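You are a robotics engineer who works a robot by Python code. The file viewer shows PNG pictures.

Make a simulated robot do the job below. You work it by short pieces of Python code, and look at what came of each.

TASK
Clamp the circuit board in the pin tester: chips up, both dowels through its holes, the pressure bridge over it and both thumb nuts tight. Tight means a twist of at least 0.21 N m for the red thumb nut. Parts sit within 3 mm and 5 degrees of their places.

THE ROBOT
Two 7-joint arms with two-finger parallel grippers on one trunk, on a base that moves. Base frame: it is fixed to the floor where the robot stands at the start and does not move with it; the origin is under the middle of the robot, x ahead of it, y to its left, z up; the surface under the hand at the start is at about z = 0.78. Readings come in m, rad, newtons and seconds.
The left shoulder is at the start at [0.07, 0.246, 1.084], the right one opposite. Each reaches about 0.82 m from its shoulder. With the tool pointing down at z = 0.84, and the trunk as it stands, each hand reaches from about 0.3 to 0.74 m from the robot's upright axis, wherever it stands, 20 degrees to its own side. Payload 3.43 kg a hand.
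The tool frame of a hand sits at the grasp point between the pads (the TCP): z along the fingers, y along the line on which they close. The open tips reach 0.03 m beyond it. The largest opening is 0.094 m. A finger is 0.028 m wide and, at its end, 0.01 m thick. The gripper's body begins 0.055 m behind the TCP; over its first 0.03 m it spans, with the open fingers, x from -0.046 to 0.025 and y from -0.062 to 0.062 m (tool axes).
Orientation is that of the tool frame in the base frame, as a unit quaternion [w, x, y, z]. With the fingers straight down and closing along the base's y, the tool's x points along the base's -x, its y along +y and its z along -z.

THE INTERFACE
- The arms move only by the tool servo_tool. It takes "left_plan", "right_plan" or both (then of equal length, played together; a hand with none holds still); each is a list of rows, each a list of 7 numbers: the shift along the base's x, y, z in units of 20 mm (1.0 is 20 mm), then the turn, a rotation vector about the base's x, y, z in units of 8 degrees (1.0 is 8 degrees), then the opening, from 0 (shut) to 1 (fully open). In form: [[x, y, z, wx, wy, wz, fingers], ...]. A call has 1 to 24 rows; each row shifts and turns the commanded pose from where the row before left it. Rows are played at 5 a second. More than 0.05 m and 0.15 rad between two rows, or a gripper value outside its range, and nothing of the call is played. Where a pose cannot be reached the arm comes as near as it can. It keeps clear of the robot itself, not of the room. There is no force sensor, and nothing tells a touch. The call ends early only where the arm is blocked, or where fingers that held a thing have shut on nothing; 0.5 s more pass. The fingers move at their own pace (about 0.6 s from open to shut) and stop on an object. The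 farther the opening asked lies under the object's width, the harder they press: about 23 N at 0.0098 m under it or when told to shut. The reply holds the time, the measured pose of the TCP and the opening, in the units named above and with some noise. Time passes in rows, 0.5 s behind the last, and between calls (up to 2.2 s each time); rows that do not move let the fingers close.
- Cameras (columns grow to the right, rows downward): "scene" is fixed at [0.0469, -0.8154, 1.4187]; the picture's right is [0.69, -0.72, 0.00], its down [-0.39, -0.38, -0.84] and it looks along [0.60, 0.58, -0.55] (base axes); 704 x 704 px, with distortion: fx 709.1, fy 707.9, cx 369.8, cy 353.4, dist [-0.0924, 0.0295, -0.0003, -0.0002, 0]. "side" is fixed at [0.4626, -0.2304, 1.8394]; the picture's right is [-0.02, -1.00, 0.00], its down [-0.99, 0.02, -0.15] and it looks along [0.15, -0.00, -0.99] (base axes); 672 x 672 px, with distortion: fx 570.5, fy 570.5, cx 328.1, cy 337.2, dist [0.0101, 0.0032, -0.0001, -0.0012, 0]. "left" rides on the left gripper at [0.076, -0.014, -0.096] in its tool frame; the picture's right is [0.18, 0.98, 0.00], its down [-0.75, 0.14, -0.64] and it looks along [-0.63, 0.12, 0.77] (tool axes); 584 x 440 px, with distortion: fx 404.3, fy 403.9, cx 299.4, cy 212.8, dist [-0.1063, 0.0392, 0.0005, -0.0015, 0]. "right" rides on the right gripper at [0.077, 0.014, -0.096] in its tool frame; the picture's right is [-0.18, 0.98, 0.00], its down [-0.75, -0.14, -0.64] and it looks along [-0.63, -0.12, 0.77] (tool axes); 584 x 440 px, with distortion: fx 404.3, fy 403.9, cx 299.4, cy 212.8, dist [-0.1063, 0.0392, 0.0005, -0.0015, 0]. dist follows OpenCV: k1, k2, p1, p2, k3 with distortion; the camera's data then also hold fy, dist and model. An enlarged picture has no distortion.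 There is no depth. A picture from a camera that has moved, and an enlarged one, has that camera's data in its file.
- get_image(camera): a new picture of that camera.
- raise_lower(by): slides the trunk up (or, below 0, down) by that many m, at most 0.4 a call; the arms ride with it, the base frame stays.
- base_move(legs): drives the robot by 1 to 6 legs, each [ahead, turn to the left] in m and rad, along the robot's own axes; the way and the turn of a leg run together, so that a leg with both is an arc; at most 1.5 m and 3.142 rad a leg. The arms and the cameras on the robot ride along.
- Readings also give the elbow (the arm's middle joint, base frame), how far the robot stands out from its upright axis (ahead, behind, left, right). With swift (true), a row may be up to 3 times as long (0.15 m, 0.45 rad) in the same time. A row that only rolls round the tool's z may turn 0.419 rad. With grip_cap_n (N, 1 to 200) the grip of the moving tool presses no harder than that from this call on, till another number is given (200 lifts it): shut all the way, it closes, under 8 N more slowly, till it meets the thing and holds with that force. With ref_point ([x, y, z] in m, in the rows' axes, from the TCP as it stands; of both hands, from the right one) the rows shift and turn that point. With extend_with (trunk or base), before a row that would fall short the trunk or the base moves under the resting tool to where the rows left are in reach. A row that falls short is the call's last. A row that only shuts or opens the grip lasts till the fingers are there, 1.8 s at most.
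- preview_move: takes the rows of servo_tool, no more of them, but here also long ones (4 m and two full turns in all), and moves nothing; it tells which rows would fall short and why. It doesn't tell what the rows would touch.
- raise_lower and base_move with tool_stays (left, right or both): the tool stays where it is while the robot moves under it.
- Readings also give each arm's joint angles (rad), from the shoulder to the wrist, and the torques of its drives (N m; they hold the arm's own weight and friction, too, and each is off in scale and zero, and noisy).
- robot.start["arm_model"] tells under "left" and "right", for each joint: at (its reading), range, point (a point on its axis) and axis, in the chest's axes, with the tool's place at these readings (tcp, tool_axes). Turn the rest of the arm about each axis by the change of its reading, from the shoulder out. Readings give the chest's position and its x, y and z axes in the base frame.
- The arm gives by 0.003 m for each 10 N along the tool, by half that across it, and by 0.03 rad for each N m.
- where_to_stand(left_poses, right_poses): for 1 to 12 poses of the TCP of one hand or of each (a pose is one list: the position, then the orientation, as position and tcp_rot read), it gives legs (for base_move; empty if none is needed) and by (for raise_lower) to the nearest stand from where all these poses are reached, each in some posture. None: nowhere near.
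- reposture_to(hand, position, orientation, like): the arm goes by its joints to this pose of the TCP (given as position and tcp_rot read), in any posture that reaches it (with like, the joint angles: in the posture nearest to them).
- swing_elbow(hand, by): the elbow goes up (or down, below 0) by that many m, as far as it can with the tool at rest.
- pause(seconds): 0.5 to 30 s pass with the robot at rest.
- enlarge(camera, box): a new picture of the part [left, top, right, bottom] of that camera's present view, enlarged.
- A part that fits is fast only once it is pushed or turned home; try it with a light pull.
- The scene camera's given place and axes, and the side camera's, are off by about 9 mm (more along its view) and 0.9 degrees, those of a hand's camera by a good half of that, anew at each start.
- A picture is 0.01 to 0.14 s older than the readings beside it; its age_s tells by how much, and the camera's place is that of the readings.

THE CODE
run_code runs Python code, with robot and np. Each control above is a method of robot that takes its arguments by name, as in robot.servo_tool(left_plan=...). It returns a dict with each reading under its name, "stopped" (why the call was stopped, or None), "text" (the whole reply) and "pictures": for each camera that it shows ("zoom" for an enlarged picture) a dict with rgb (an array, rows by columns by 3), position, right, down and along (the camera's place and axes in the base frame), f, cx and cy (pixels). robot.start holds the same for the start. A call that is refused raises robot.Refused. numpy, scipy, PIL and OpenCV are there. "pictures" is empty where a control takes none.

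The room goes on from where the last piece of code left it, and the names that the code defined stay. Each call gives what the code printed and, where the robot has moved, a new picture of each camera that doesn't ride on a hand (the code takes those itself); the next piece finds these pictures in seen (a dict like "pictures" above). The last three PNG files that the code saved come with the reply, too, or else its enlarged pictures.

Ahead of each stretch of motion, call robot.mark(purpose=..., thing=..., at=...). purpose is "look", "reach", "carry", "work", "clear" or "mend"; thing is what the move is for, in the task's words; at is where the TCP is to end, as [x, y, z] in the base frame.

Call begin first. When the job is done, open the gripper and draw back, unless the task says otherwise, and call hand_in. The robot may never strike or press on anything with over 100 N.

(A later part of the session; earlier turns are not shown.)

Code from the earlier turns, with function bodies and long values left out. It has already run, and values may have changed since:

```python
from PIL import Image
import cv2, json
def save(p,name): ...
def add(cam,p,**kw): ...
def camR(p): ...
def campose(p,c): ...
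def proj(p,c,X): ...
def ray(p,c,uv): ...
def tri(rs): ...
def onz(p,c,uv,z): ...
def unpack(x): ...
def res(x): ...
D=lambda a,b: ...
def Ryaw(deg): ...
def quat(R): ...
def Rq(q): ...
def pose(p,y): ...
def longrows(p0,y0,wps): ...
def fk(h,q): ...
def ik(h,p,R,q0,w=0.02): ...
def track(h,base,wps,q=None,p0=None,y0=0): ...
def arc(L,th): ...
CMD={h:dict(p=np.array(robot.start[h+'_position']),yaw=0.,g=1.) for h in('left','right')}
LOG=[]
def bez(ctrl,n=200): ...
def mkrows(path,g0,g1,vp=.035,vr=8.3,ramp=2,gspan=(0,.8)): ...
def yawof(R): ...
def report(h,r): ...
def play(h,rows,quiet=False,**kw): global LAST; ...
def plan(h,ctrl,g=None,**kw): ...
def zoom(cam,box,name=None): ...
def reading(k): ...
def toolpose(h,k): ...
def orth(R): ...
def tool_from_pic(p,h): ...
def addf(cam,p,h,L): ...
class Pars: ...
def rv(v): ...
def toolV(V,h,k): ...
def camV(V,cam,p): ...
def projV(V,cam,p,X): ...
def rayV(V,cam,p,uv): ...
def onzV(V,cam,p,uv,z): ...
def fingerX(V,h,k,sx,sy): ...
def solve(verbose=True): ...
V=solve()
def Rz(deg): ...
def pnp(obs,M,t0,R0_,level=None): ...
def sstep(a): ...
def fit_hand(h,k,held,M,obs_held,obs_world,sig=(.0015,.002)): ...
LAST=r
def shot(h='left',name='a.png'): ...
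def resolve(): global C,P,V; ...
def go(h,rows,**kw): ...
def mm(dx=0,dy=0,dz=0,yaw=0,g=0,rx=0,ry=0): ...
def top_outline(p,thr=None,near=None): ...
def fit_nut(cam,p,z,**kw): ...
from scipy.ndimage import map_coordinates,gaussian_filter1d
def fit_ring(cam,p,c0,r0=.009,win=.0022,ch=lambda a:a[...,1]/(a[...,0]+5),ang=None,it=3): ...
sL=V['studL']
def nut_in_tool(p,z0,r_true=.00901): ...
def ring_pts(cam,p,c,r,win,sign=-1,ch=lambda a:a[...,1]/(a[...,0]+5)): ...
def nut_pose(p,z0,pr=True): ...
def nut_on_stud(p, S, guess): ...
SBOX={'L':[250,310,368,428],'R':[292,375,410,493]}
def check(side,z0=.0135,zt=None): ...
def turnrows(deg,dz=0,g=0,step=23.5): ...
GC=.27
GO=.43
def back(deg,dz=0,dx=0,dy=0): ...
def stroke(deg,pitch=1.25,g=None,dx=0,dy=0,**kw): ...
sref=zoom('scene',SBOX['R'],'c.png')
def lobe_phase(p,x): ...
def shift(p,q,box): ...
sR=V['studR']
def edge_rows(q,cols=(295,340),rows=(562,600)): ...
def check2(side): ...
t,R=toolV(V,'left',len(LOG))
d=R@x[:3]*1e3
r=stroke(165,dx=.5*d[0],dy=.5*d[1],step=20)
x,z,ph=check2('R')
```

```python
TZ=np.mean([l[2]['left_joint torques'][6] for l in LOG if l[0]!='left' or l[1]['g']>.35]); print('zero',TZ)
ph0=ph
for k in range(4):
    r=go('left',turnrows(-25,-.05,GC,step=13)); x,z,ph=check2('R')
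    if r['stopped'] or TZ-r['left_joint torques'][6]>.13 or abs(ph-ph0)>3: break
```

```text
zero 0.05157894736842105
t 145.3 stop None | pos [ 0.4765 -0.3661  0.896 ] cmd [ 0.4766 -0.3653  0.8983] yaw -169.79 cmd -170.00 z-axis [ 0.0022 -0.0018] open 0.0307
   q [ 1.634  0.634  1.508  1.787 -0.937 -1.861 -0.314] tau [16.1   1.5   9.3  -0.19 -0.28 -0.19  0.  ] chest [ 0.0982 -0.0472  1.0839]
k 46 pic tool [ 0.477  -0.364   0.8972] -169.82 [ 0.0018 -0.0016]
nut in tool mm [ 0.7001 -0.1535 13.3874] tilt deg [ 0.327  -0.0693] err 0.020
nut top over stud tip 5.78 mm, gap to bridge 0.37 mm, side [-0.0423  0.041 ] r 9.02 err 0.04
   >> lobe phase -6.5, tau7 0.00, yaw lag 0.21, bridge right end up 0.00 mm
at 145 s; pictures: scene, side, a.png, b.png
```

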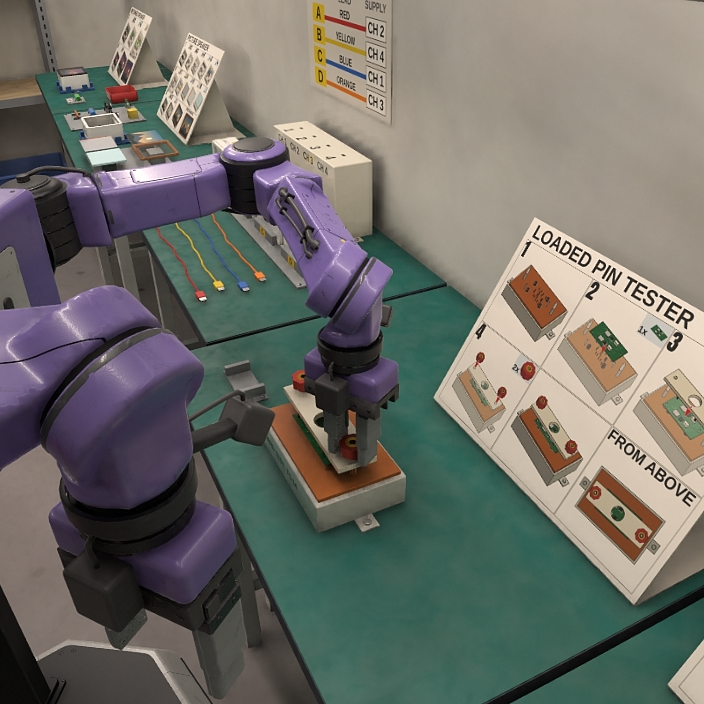

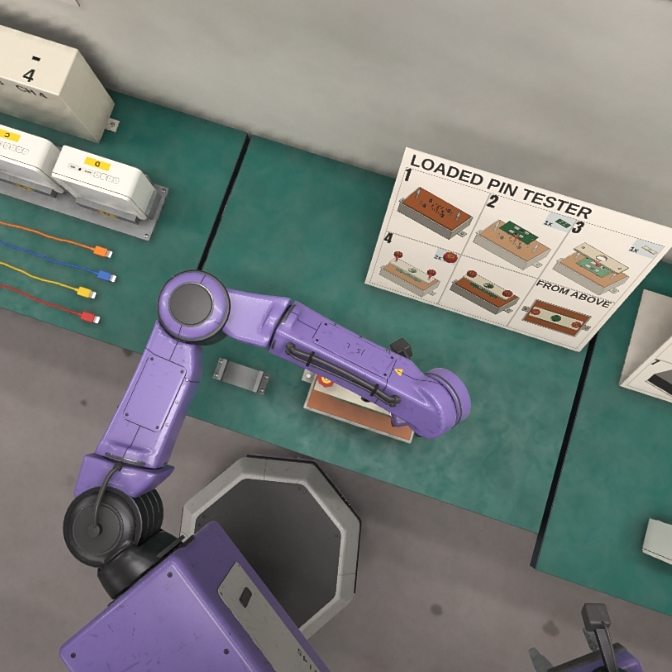

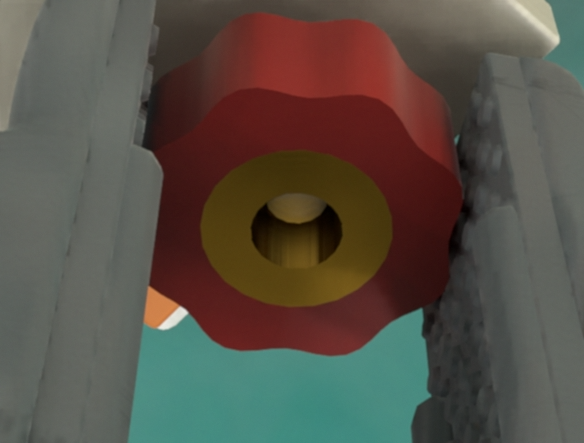

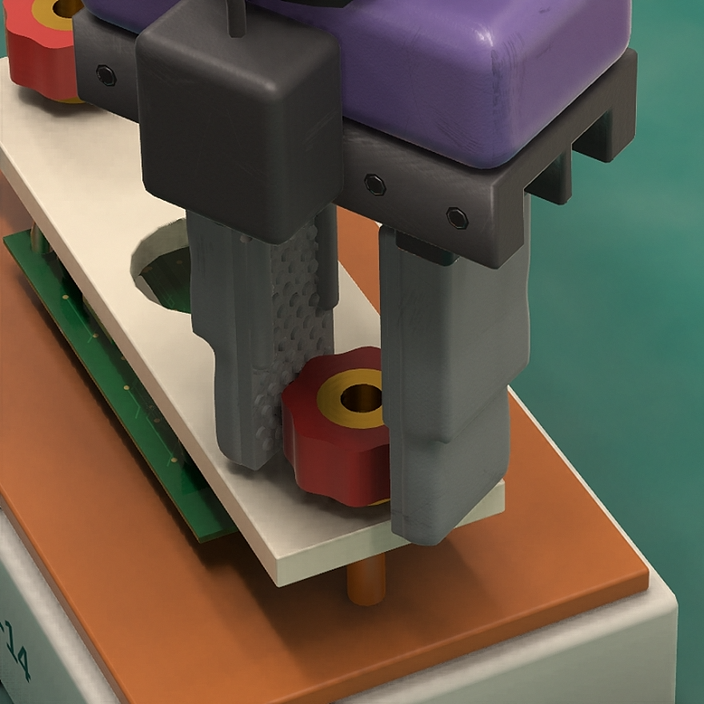

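```python
ph0=ph
r=go('left',[mm(g=0),mm(g=0),mm(g=0),mm(yaw=-5),mm(yaw=-7.5),mm(yaw=-7.5)]); x,z,ph=check2('R')
```

```text
t 147.5 stop None | pos [ 0.4763 -0.3659  0.896 ] cmd [ 0.4766 -0.3653  0.8983] yaw 170.24 cmd -190.00 z-axis [-0.0022 -0.0018] open 0.0285
   q [ 1.578  0.634  1.567  1.787 -0.949 -1.911 -0.637] tau [17.5   1.13  9.7   0.85 -0.42  0.1  -0.11] chest [ 0.0996 -0.0482  1.0843]
k 47 pic tool [ 0.4765 -0.3655  0.8981] 170.31 [-0.0028 -0.0003]
nut in tool mm [ 0.9164 -0.1495 13.3424] tilt deg [ 0.3375 -0.0141] err 0.019
nut top over stud tip 5.79 mm, gap to bridge 0.38 mm, side [-0.0607  0.0588] r 8.95 err 0.03
   >> lobe phase -21.9, tau7 -0.11, yaw lag 0.24, bridge right end up -0.01 mm
at 148 s; pictures: scene, side, a.png, b.png
```

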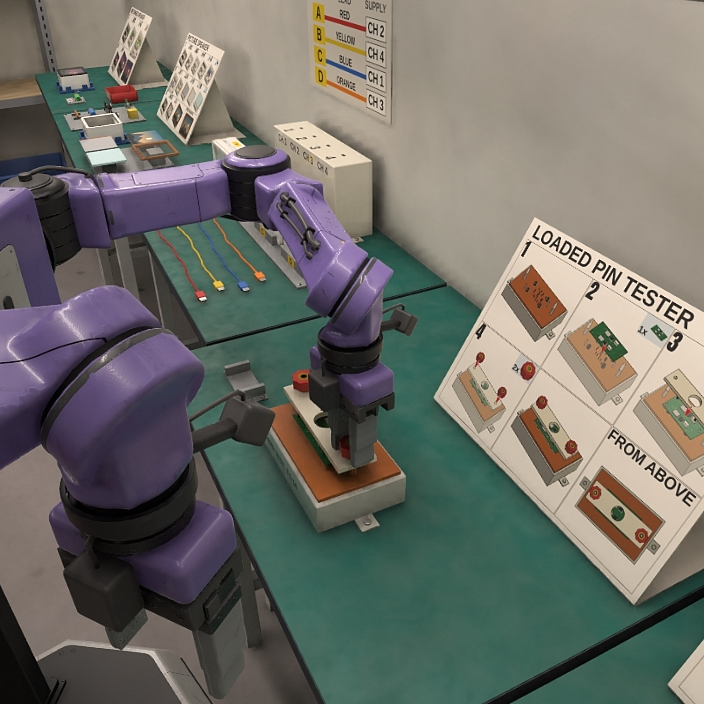

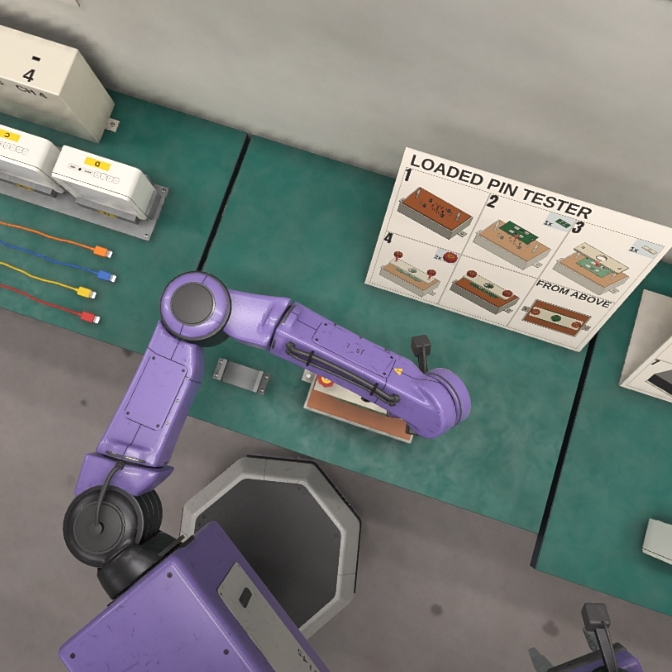

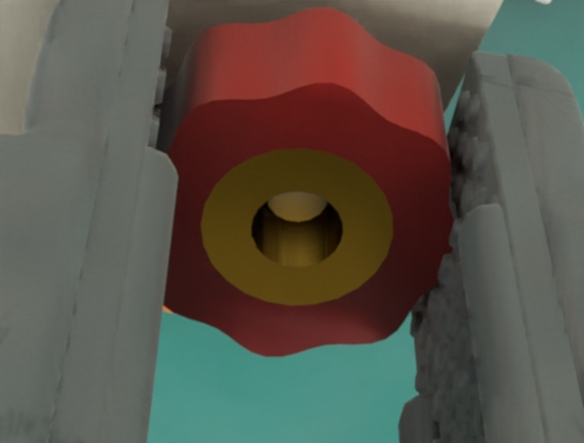

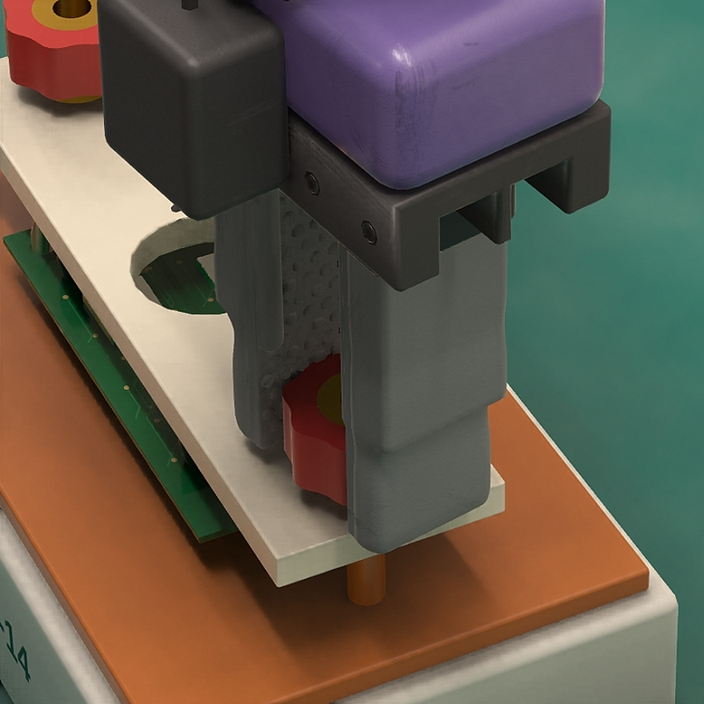

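```python
r=go('left',[mm(yaw=-3),mm(yaw=-3)]); x,z,ph=check2('R')
```

```text
t 148.3 stop None | pos [ 0.4763 -0.3658  0.896 ] cmd [ 0.4766 -0.3653  0.8983] yaw 164.83 cmd -196.00 z-axis [ 0.002  -0.0003] open 0.0285
   q [ 1.548  0.634  1.599  1.787 -0.956 -1.937 -0.721] tau [17.46  0.42 10.31  0.61 -0.32 -0.26 -0.25] chest [ 0.097  -0.0476  1.0848]
k 48 pic tool [ 0.4751 -0.3647  0.8976] 164.82 [-0.0008  0.0005]
nut in tool mm [ 0.9034 -0.1453 13.3376] tilt deg [ 0.2838 -0.073 ] err 0.019
nut top over stud tip 5.76 mm, gap to bridge 0.35 mm, side [-0.0122  0.0118] r 9.00 err 0.05
   >> lobe phase -22.2, tau7 -0.25, yaw lag 0.83, bridge right end up -0.01 mm
at 148 s; pictures: scene, side, a.png, b.png
```

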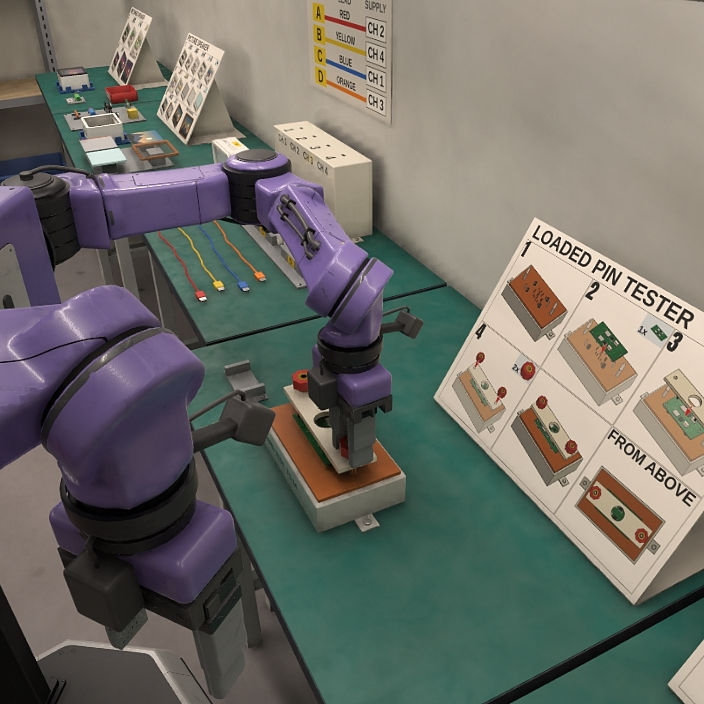

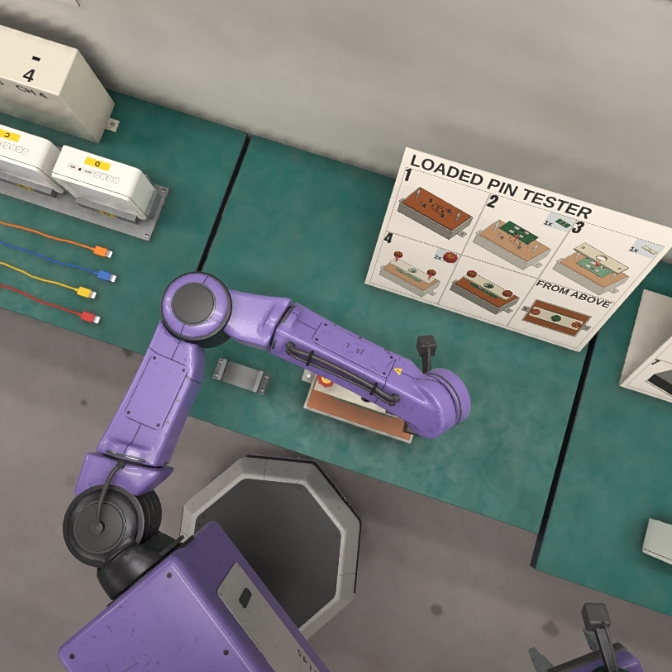

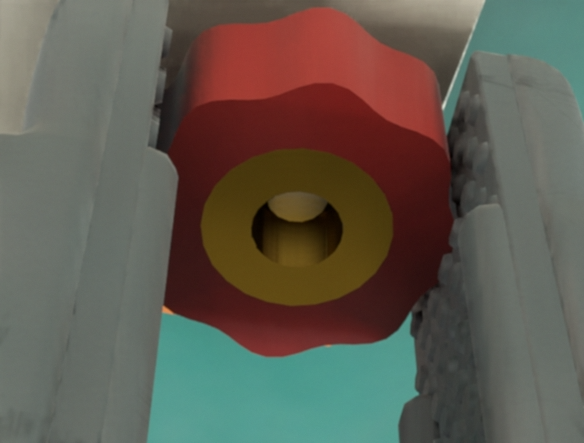

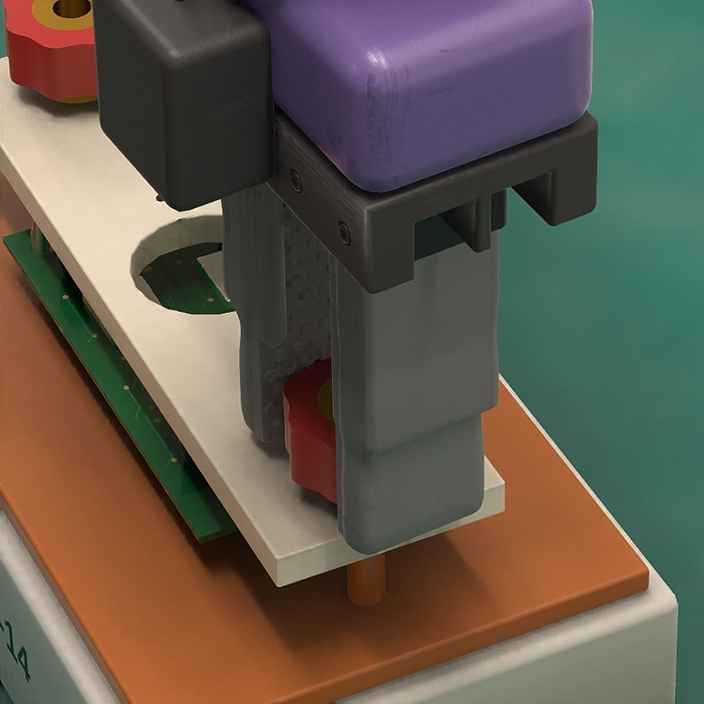

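```python
def twist(n=2):
    v=[LAST['left_joint torques'][6]]+[robot.pause(seconds=.5)['left_joint torques'][6] for _ in range(n)]
    print('twist readings',np.round(TZ-np.array(v),2),'mean %.2f'%(TZ-np.mean(v))); return TZ-np.mean(v)
r=go('left',[mm(yaw=-2),mm(yaw=-2)]); x,z,ph=check2('R'); tw=twist()
sn=zoom('scene',SBOX['L'],'c.png'); zL=nut_on_stud(sn,sL,sL[2]+.0057); fit_nut('scene',sn,zL,near=(321,400,85))
```

```text
t 149.0 stop None | pos [ 0.4765 -0.3658  0.896 ] cmd [ 0.4766 -0.3653  0.8983] yaw 160.89 cmd -200.00 z-axis [0.0023 0.0016] open 0.0285
   q [ 1.541  0.637  1.606  1.789 -0.958 -1.941 -0.787] tau [17.41  1.69  9.48  0.82 -0.11 -0.47 -0.31] chest [ 0.0966 -0.048   1.0847]
k 49 pic tool [ 0.4768 -0.3651  0.8972] 160.89 [-0.0021  0.0005]
nut in tool mm [ 0.7903 -0.1214 13.3207] tilt deg [ 0.3027 -0.0442] err 0.020
nut top over stud tip 5.28 mm, gap to bridge -0.13 mm, side [ 0.4986 -0.4844] r 9.79 err 0.41
   >> lobe phase 22.0, tau7 -0.31, yaw lag 0.89, bridge right end up -0.02 mm
twist readings [0.36 0.36 0.07] mean 0.26
nut top over stud tip 5.68 mm, gap to bridge 0.22 mm, side [-0.0418  0.0343] r 8.92 err 0.04
centre [ 0.5245 -0.2235] r 0.0133 amp 0.0005 lobe at -13.0 deg rms 2.76
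at 150 s; pictures: scene, side, a.png, b.png, c.png
```

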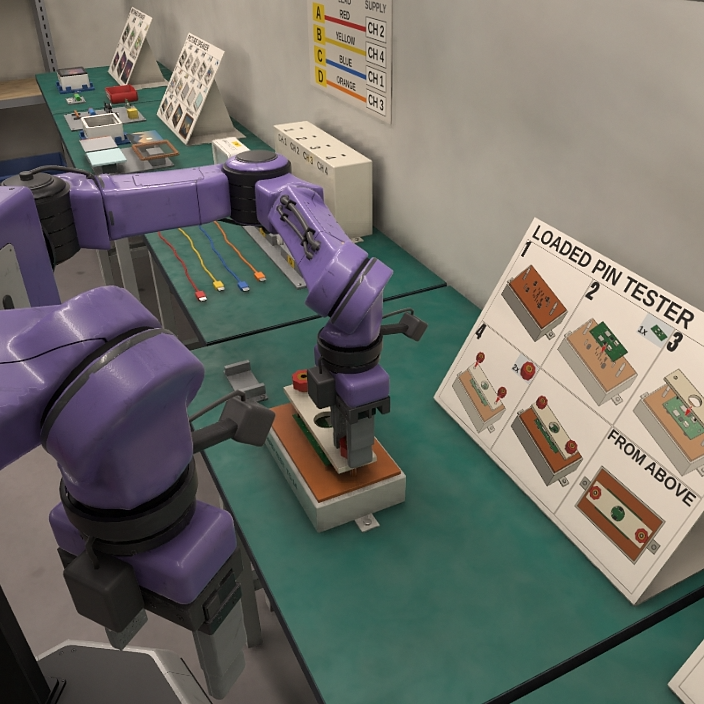

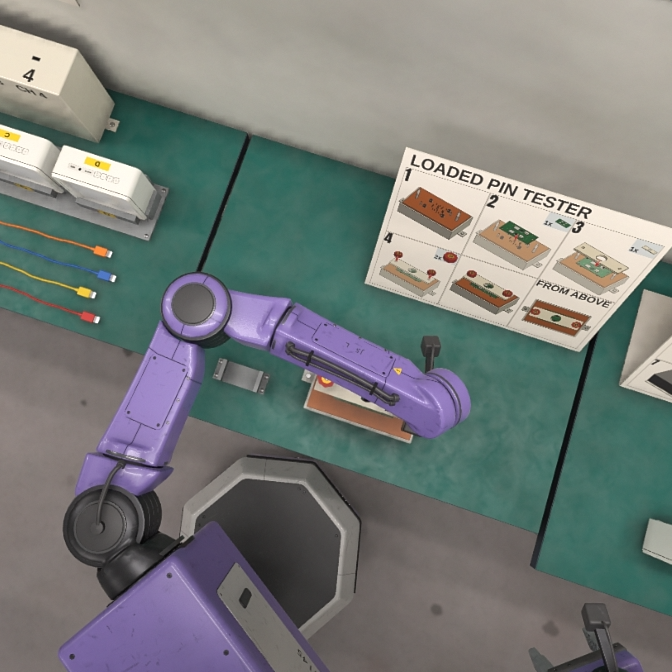

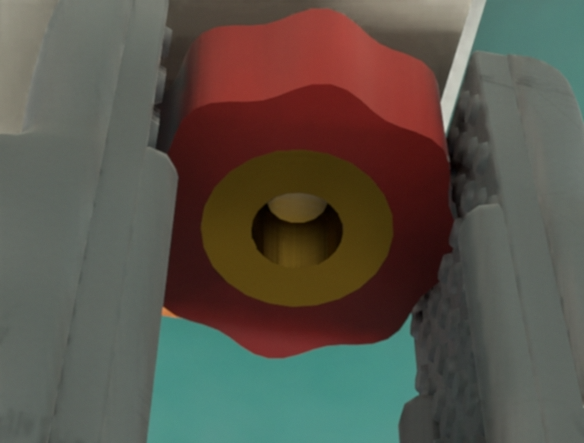

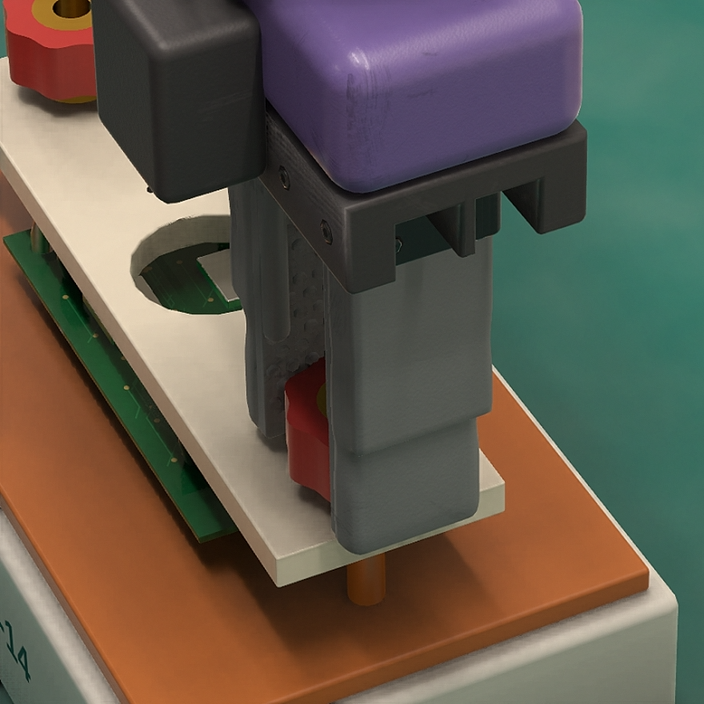

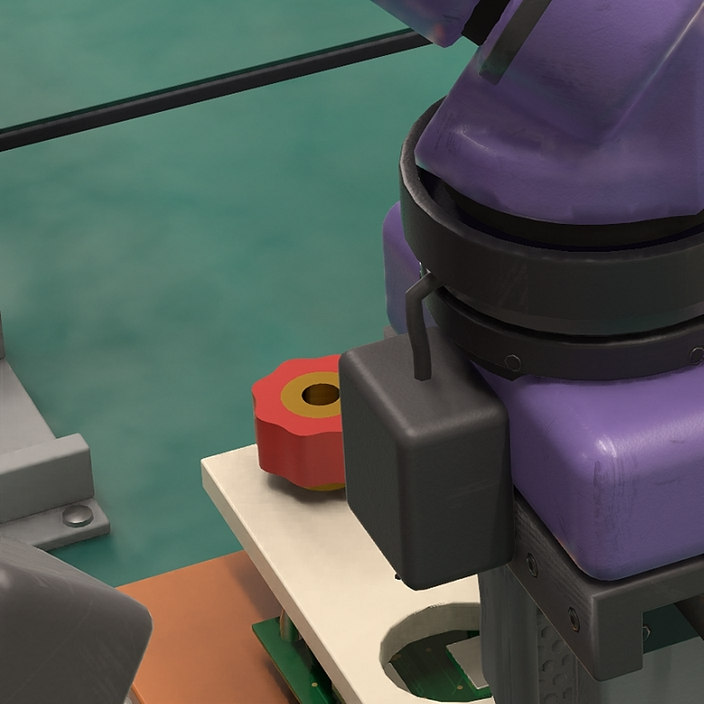

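```python
prev=np.array(Image.open('b.png'))
p=zoom('left',[215,120,375,240],'a.png'); x=nut_pose(p,.0135); print(lobe_phase(p,x),yawof(tool_from_pic(p,'left')[1]))
q=zoom('scene',SBOX['R']); sRtight=q
for nm,b in [('nut',(275,370,318,500)),('hand',(120,150,250,240)),('finger',(400,480,500,570)),('board',(20,260,120,400))]: print(nm,shift({'rgb':prev},q,b))
print((edge_rows(sref)-edge_rows(q))/3.85)
```

```text
nut in tool mm [ 0.78   -0.1433 13.3162] tilt deg [ 0.2629 -0.0985] err 0.016
21.713146700270286 160.52284110410062
nut [ 0.0182 -0.1501]
hand [-0.4028 -0.3334]
finger [-0.2952  0.1557]
board [0.0098 0.018 ]
-0.02448652681007477
at 150 s; pictures: a.png
```

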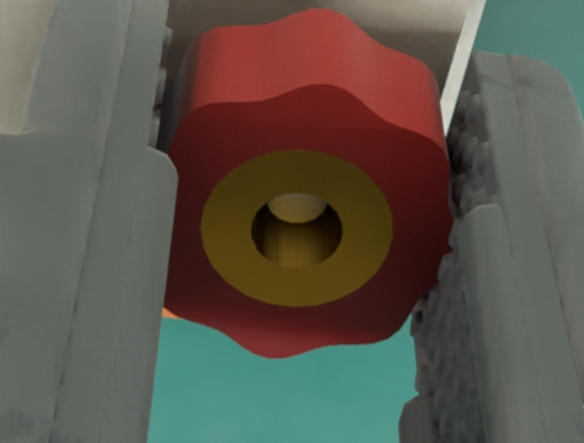

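```python
c=CMD['left']; e=np.array([.5264,-.2239,.8975]); Y1=-193.5
rows=[mm(g=.5),mm(g=.5)]+mkrows(bez([[*c['p'],c['yaw']],[c['p'][0],c['p'][1],.945,c['yaw']],[c['p'][0],c['p'][1],.945,c['yaw']],[e[0],e[1],.945,Y1],[e[0],e[1],.945,Y1],[*e,Y1]],400),.5,.5,vp=.024,ramp=3)
Q=np.cumsum(np.array(rows),0)[:,[0,1,2,5]]*[.02,.02,.02,8]+[*c['p'],c['yaw']]; print(Q)
robot.mark(purpose='reach',thing='first thumb nut',at=[float(sL[0]),float(sL[1]),.896])
r=go('left',rows); x,z,ph=check2('L'); t,R=toolV(V,'left',len(LOG)); d=R@x[:3]*1e3; print(d)
q=zoom('scene',SBOX['R']); zR=nut_on_stud(q,sR,sR[2]+.0057); fit_nut('scene',q,zR,near=(362,410,100))
```

```text
[[   0.4766   -0.3653    0.8983 -200.    ]
 [   0.4766   -0.3653    0.8983 -200.    ]
 [   0.4766   -0.3653    0.904  -199.9989]
 [   0.4769   -0.3645    0.9154 -199.9627]
 [   0.4796   -0.3569    0.9299 -199.6105]
 [   0.4866   -0.3371    0.9384 -198.7022]
 [   0.4941   -0.3158    0.9413 -197.7237]
 [   0.5016   -0.2943    0.9421 -196.737 ]
 [   0.5092   -0.2729    0.9412 -195.7504]
 [   0.5167   -0.2516    0.9381 -194.7728]
 [   0.5236   -0.232     0.9293 -193.8719]
 [   0.5261   -0.2247    0.9145 -193.5351]
 [   0.5264   -0.2239    0.9032 -193.501 ]
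 [   0.5264   -0.2239    0.8975 -193.5   ]]
t 153.4 stop None | pos [ 0.528  -0.2247  0.8945] cmd [ 0.5264 -0.2239  0.8975] yaw 166.79 cmd -193.50 z-axis [ 0.002  -0.0002] open 0.0466
   q [ 1.55   1.171  1.588  2.213 -0.96  -1.918 -0.806] tau [12.54  2.1   8.98  0.68 -0.03  0.04  0.  ] chest [ 0.0996 -0.0474  1.0871]
k 50 pic tool [ 0.5283 -0.2243  0.8957] 166.89 [0.0011 0.0012]
nut in tool mm [-1.1991  0.0534 13.4271] tilt deg [0.1325 0.0706] err 0.021
nut top over stud tip 5.74 mm, gap to bridge 0.29 mm, side [-0.0437  0.0359] r 8.84 err 0.07
   >> lobe phase -21.0, tau7 0.00, yaw lag 0.29, bridge right end up -0.05 mm
[ -1.1646   0.2364 -13.4281]
nut top over stud tip 5.74 mm, gap to bridge 0.33 mm, side [-0.0472  0.0457] r 8.89 err 0.03
centre [ 0.4763 -0.3662] r 0.0150 amp 0.0007 lobe at -18.7 deg rms 0.21
at 153 s; pictures: scene, side, a.png, b.png, c.png
```

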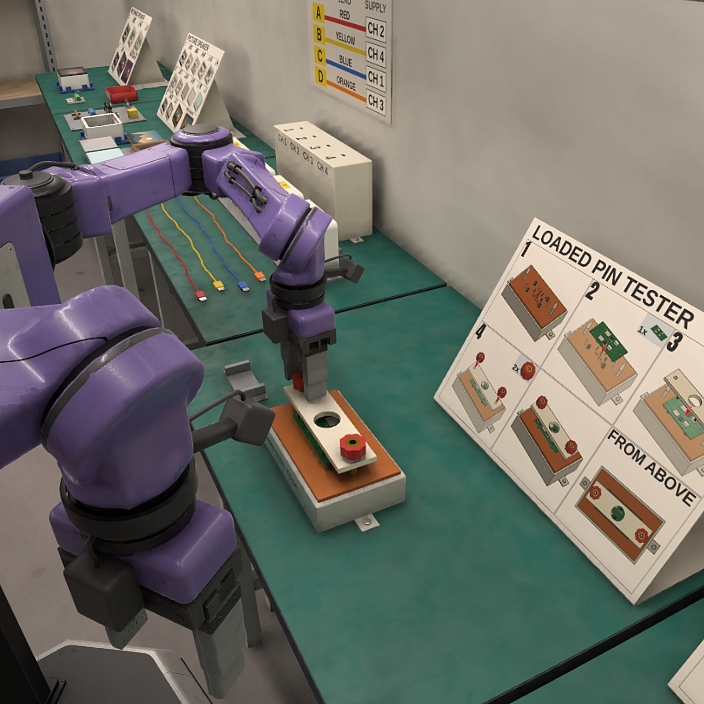

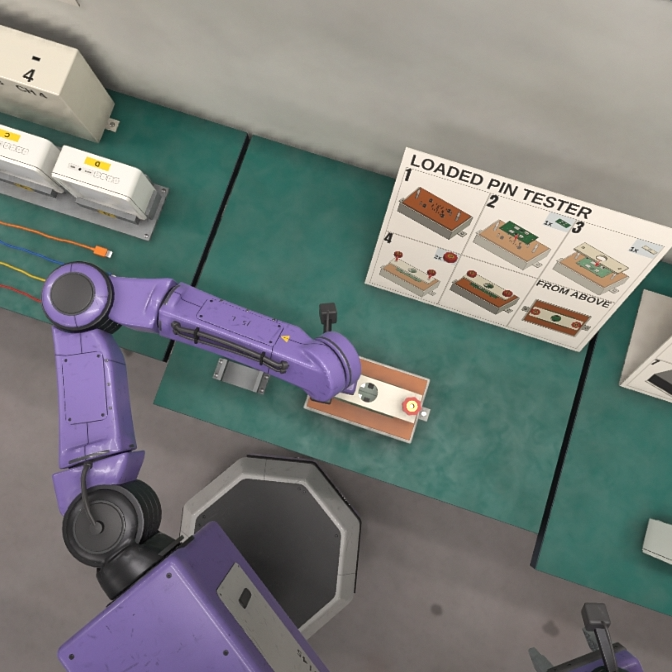

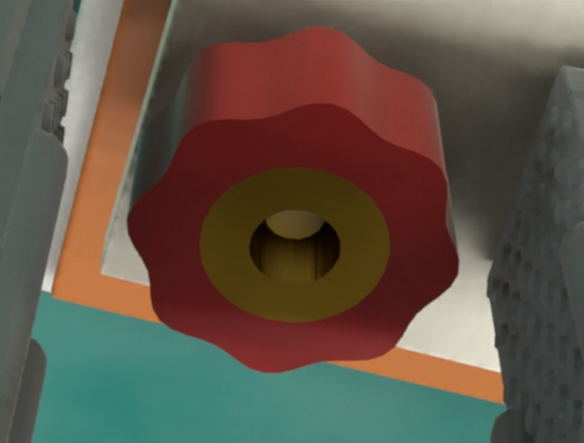

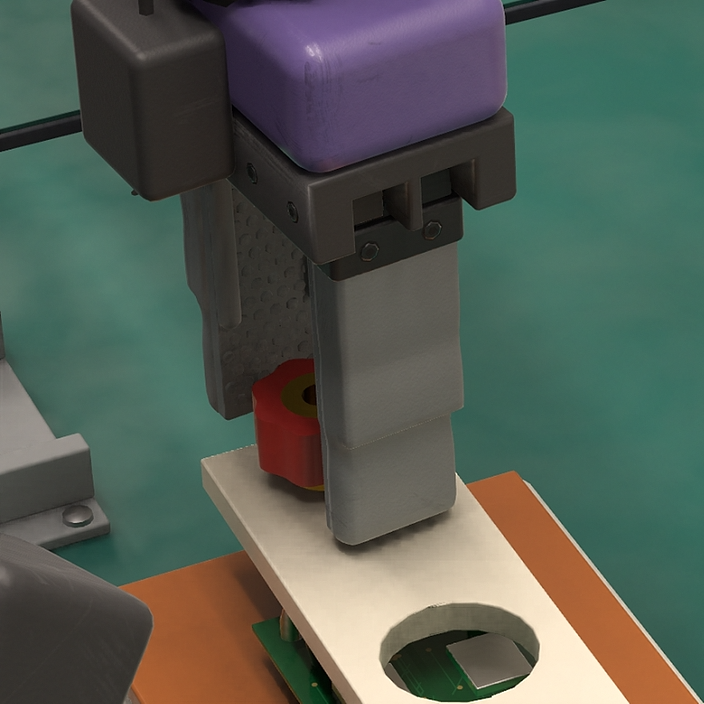

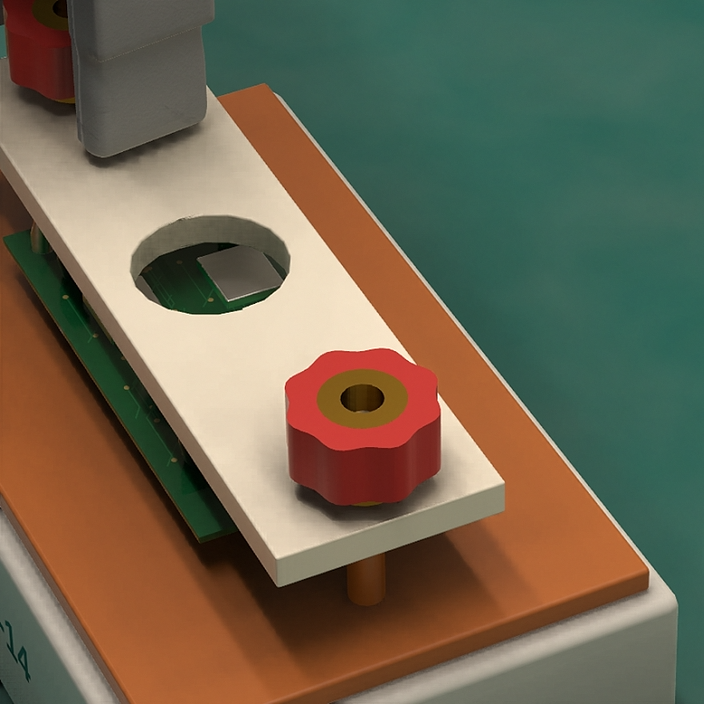

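```python
robot.mark(purpose='work',thing='first thumb nut',at=[float(sL[0]),float(sL[1]),.896])
def nutang(ph): return (yawof(Rq(LAST['left_tcp_rot']))-ph+22.5)%45
print('nut angle',nutang(ph))
r=go('left',[mm(-1,.2,0,-1.3,g=.38),mm(g=0),mm(g=0),mm(g=0),mm(yaw=-2),mm(yaw=-2)]); x,z,ph=check2('L'); print('nut angle',nutang(ph))
for k in range(5):
    tq=TZ-r['left_joint torques'][6]
    if tq>.32 or r['stopped'] or r['left_opening']>.0295: break
    a=float(np.clip((.38-tq)/.027,2.5,10)); r=go('left',[mm(yaw=-a/2),mm(yaw=-a/2)]); x,z,ph=check2('L'); print('nut angle',nutang(ph))
```

```text
nut angle 30.315913933661875
t 155.1 stop None | pos [ 0.5278 -0.2242  0.8958] cmd [ 0.5254 -0.2237  0.8975] yaw 162.28 cmd -198.80 z-axis [ 0.004  -0.0006] open 0.0284
   q [ 1.548  1.171  1.59   2.217 -0.962 -1.92  -0.878] tau [11.09 -0.58  7.43  2.46  0.5   0.2  -0.27] chest [ 0.0998 -0.0474  1.0872]
k 51 pic tool [ 0.5266 -0.2238  0.8969] 162.40 [ 0.0016 -0.0002]
nut in tool mm [-0.1923 -0.1475 13.0947] tilt deg [0.0157 0.0884] err 0.020
nut top over stud tip 5.56 mm, gap to bridge 0.10 mm, side [ 1.194  -0.9856] r 10.41 err 0.33
   >> lobe phase 22.2, tau7 -0.27, yaw lag 1.08, bridge right end up -0.03 mm
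nut angle 27.596802614647203
at 155 s; pictures: scene, side, a.png, b.png, c.png
```

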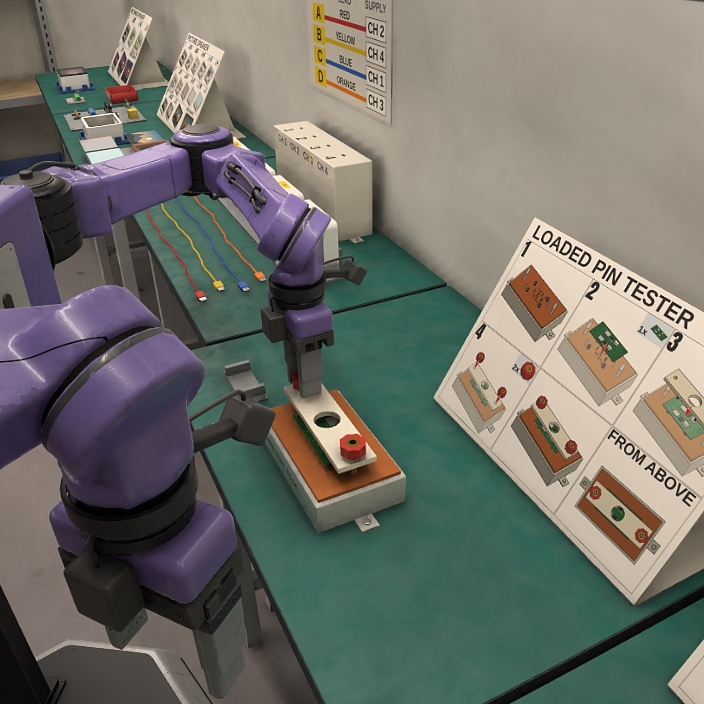

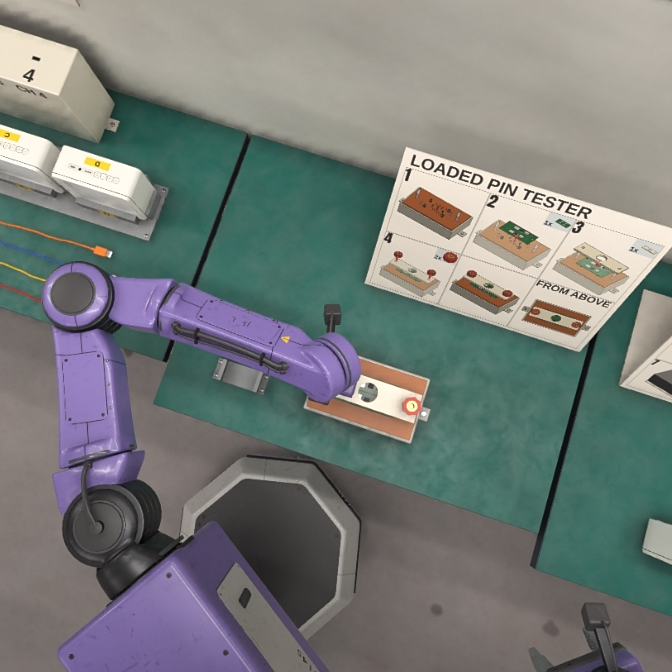

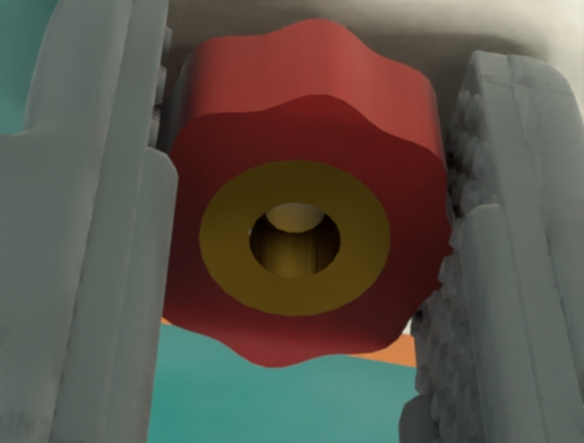

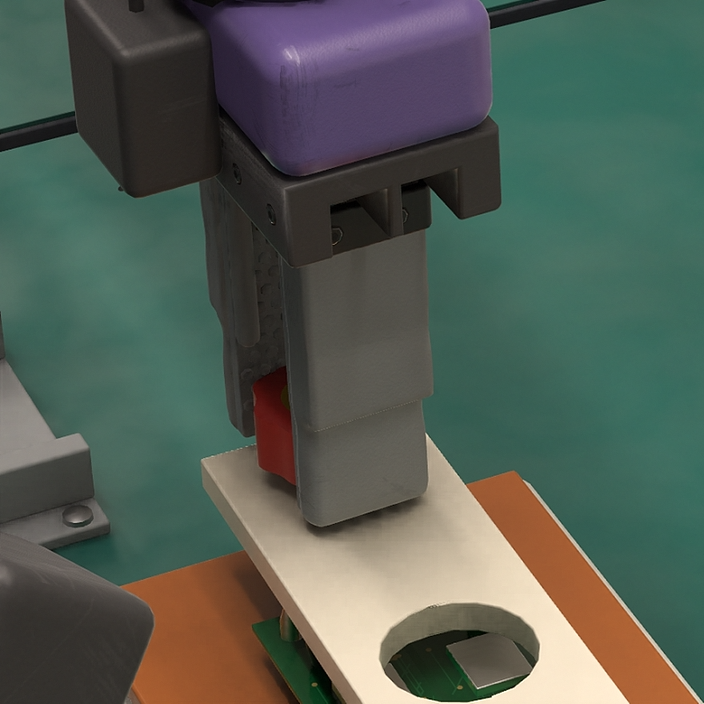

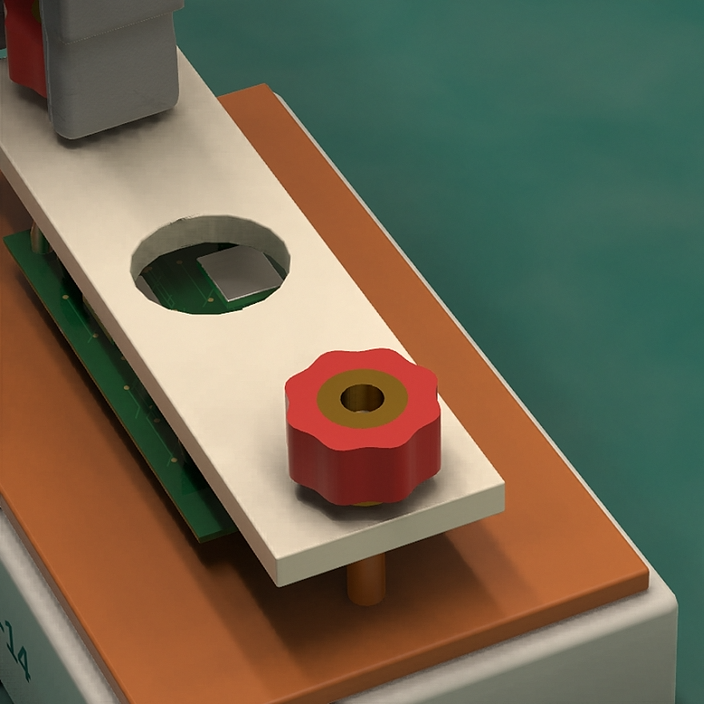

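```python
r=go('left',[mm(yaw=-2),mm(yaw=-2)]); x,z,ph=check2('L'); print('nut angle',nutang(ph),'twist',TZ-r['left_joint torques'][6])
```

```text
t 155.9 stop None | pos [ 0.5277 -0.2242  0.8957] cmd [ 0.5254 -0.2237  0.8975] yaw 158.10 cmd -202.80 z-axis [0.0043 0.0012] open 0.0284
   q [ 1.524  1.173  1.623  2.22  -0.953 -1.939 -0.942] tau [10.27  0.19  7.15  1.97  1.02  0.04 -0.38] chest [ 0.0995 -0.0482  1.0842]
k 52 pic tool [ 0.5264 -0.2248  0.897 ] 158.09 [0.0022 0.0018]
nut in tool mm [-0.0914 -0.1418 13.1374] tilt deg [0.0431 0.2283] err 0.018
nut top over stud tip 5.55 mm, gap to bridge 0.09 mm, side [ 0.2328 -0.1915] r 9.18 err 0.40
   >> lobe phase 20.8, tau7 -0.38, yaw lag 0.90, bridge right end up -0.04 mm
nut angle 24.833947684329587 twist 0.43157894736842106
at 156 s; pictures: scene, side, a.png, b.png, c.png
```

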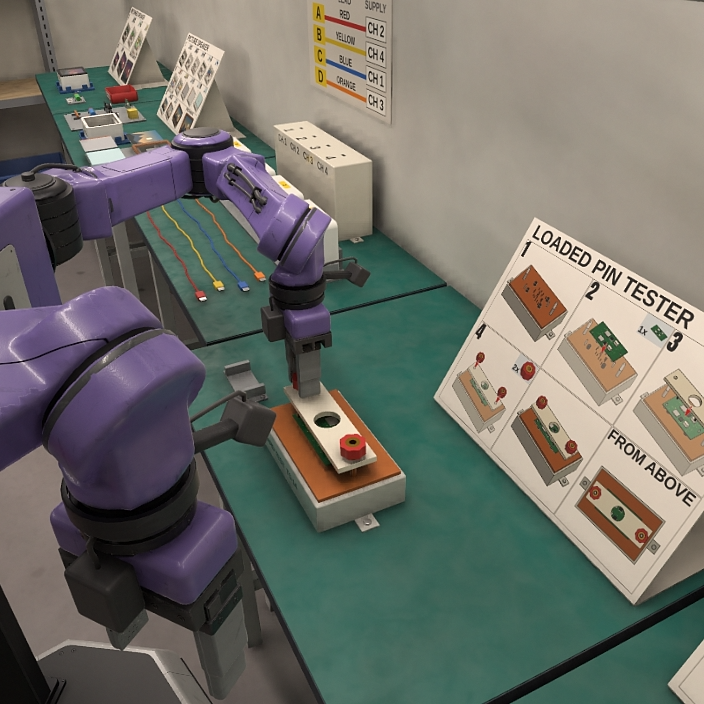

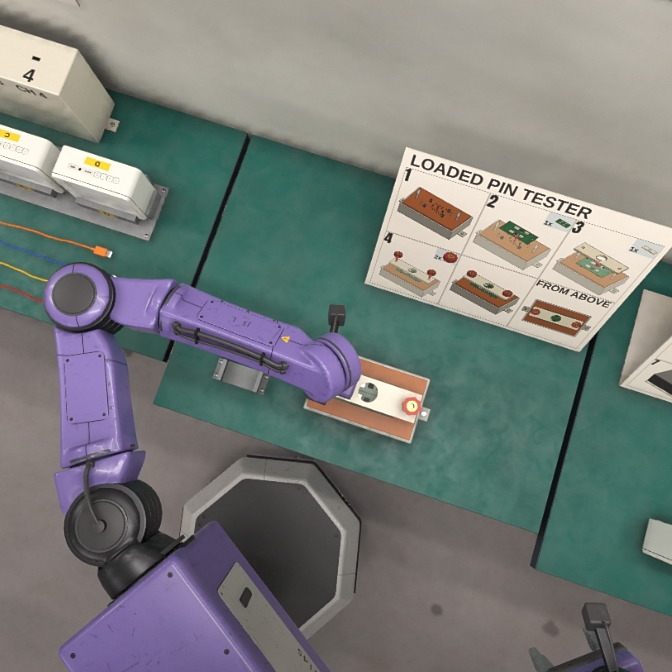

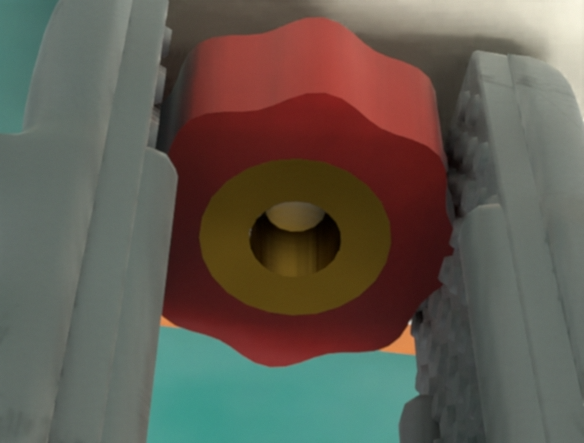

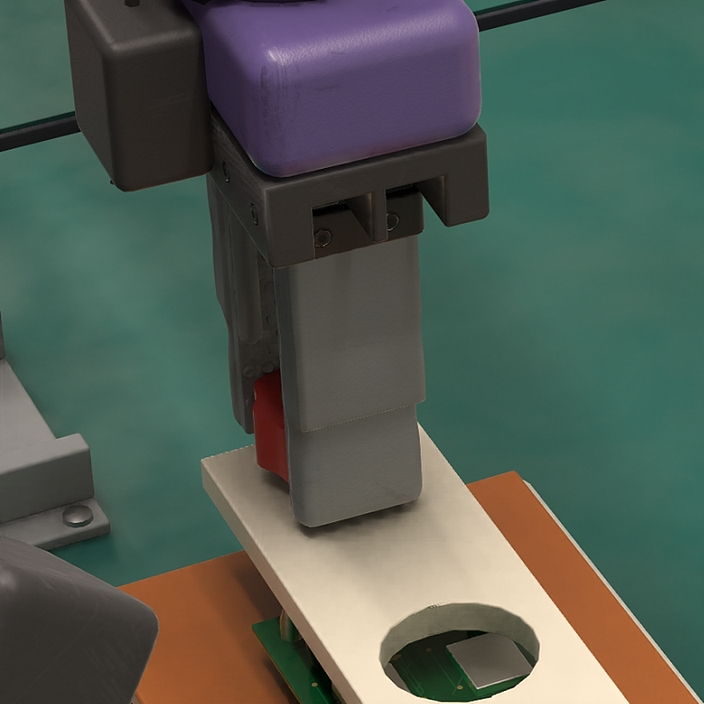

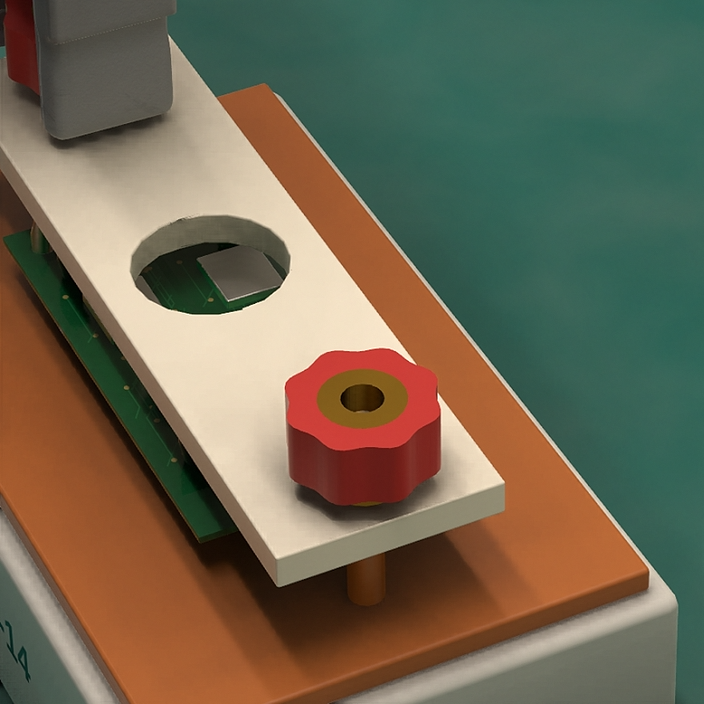

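```python
c=CMD['left']
rows=[mm(g=.6),mm(g=.6)]+mkrows(bez([[*c['p'],c['yaw']],[c['p'][0],c['p'][1],.98,c['yaw']],[c['p'][0],c['p'][1],1.02,c['yaw']],[.61,-.14,1.04,c['yaw']]]),.6,1.,vp=.03)
robot.mark(purpose='clear',thing='first thumb nut',at=[.61,-.14,1.04])
r=go('left',rows)
zf=zoom('side',[305,332,431,458],'a.png'); sf=zoom('scene',[262,355,402,495],'b.png')
for sde,S,nr in [('L',sL,(321,400,85)),('R',sR,(362,410,100))]:
    q=zoom('scene',SBOX[sde]); zz=nut_on_stud(q,S,S[2]+.0057); fit_nut('scene',q,zz,near=nr)
print('bridge end',(edge_rows(sref)-edge_rows(q))/3.85,'board shift px',shift(sref,q,(20,260,120,400)))
```

```text
t 159.0 stop None | pos [ 0.6133 -0.1395  1.0361] cmd [ 0.61 -0.14  1.04] yaw 157.27 cmd -202.80 z-axis [-0.0063 -0.0008] open 0.094
   q [ 1.901  1.436  1.665  2.096 -0.354 -2.456 -0.974] tau [10.87 -2.16  8.38 -0.94  0.1  -0.01  0.1 ] chest [ 0.0978 -0.0479  1.0835]
nut top over stud tip 5.70 mm, gap to bridge 0.24 mm, side [-0.0091  0.0074] r 8.92 err 0.03
centre [ 0.5257 -0.2248] r 0.0148 amp 0.0007 lobe at -20.4 deg rms 0.13
nut top over stud tip 5.75 mm, gap to bridge 0.34 mm, side [-0.0483  0.0468] r 8.90 err 0.03
centre [ 0.4762 -0.3662] r 0.0150 amp 0.0007 lobe at -18.7 deg rms 0.16
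bridge end -0.03612953159414577 board shift px [-0.1074  0.3633]
at 159 s; pictures: scene, side, a.png, b.png
```

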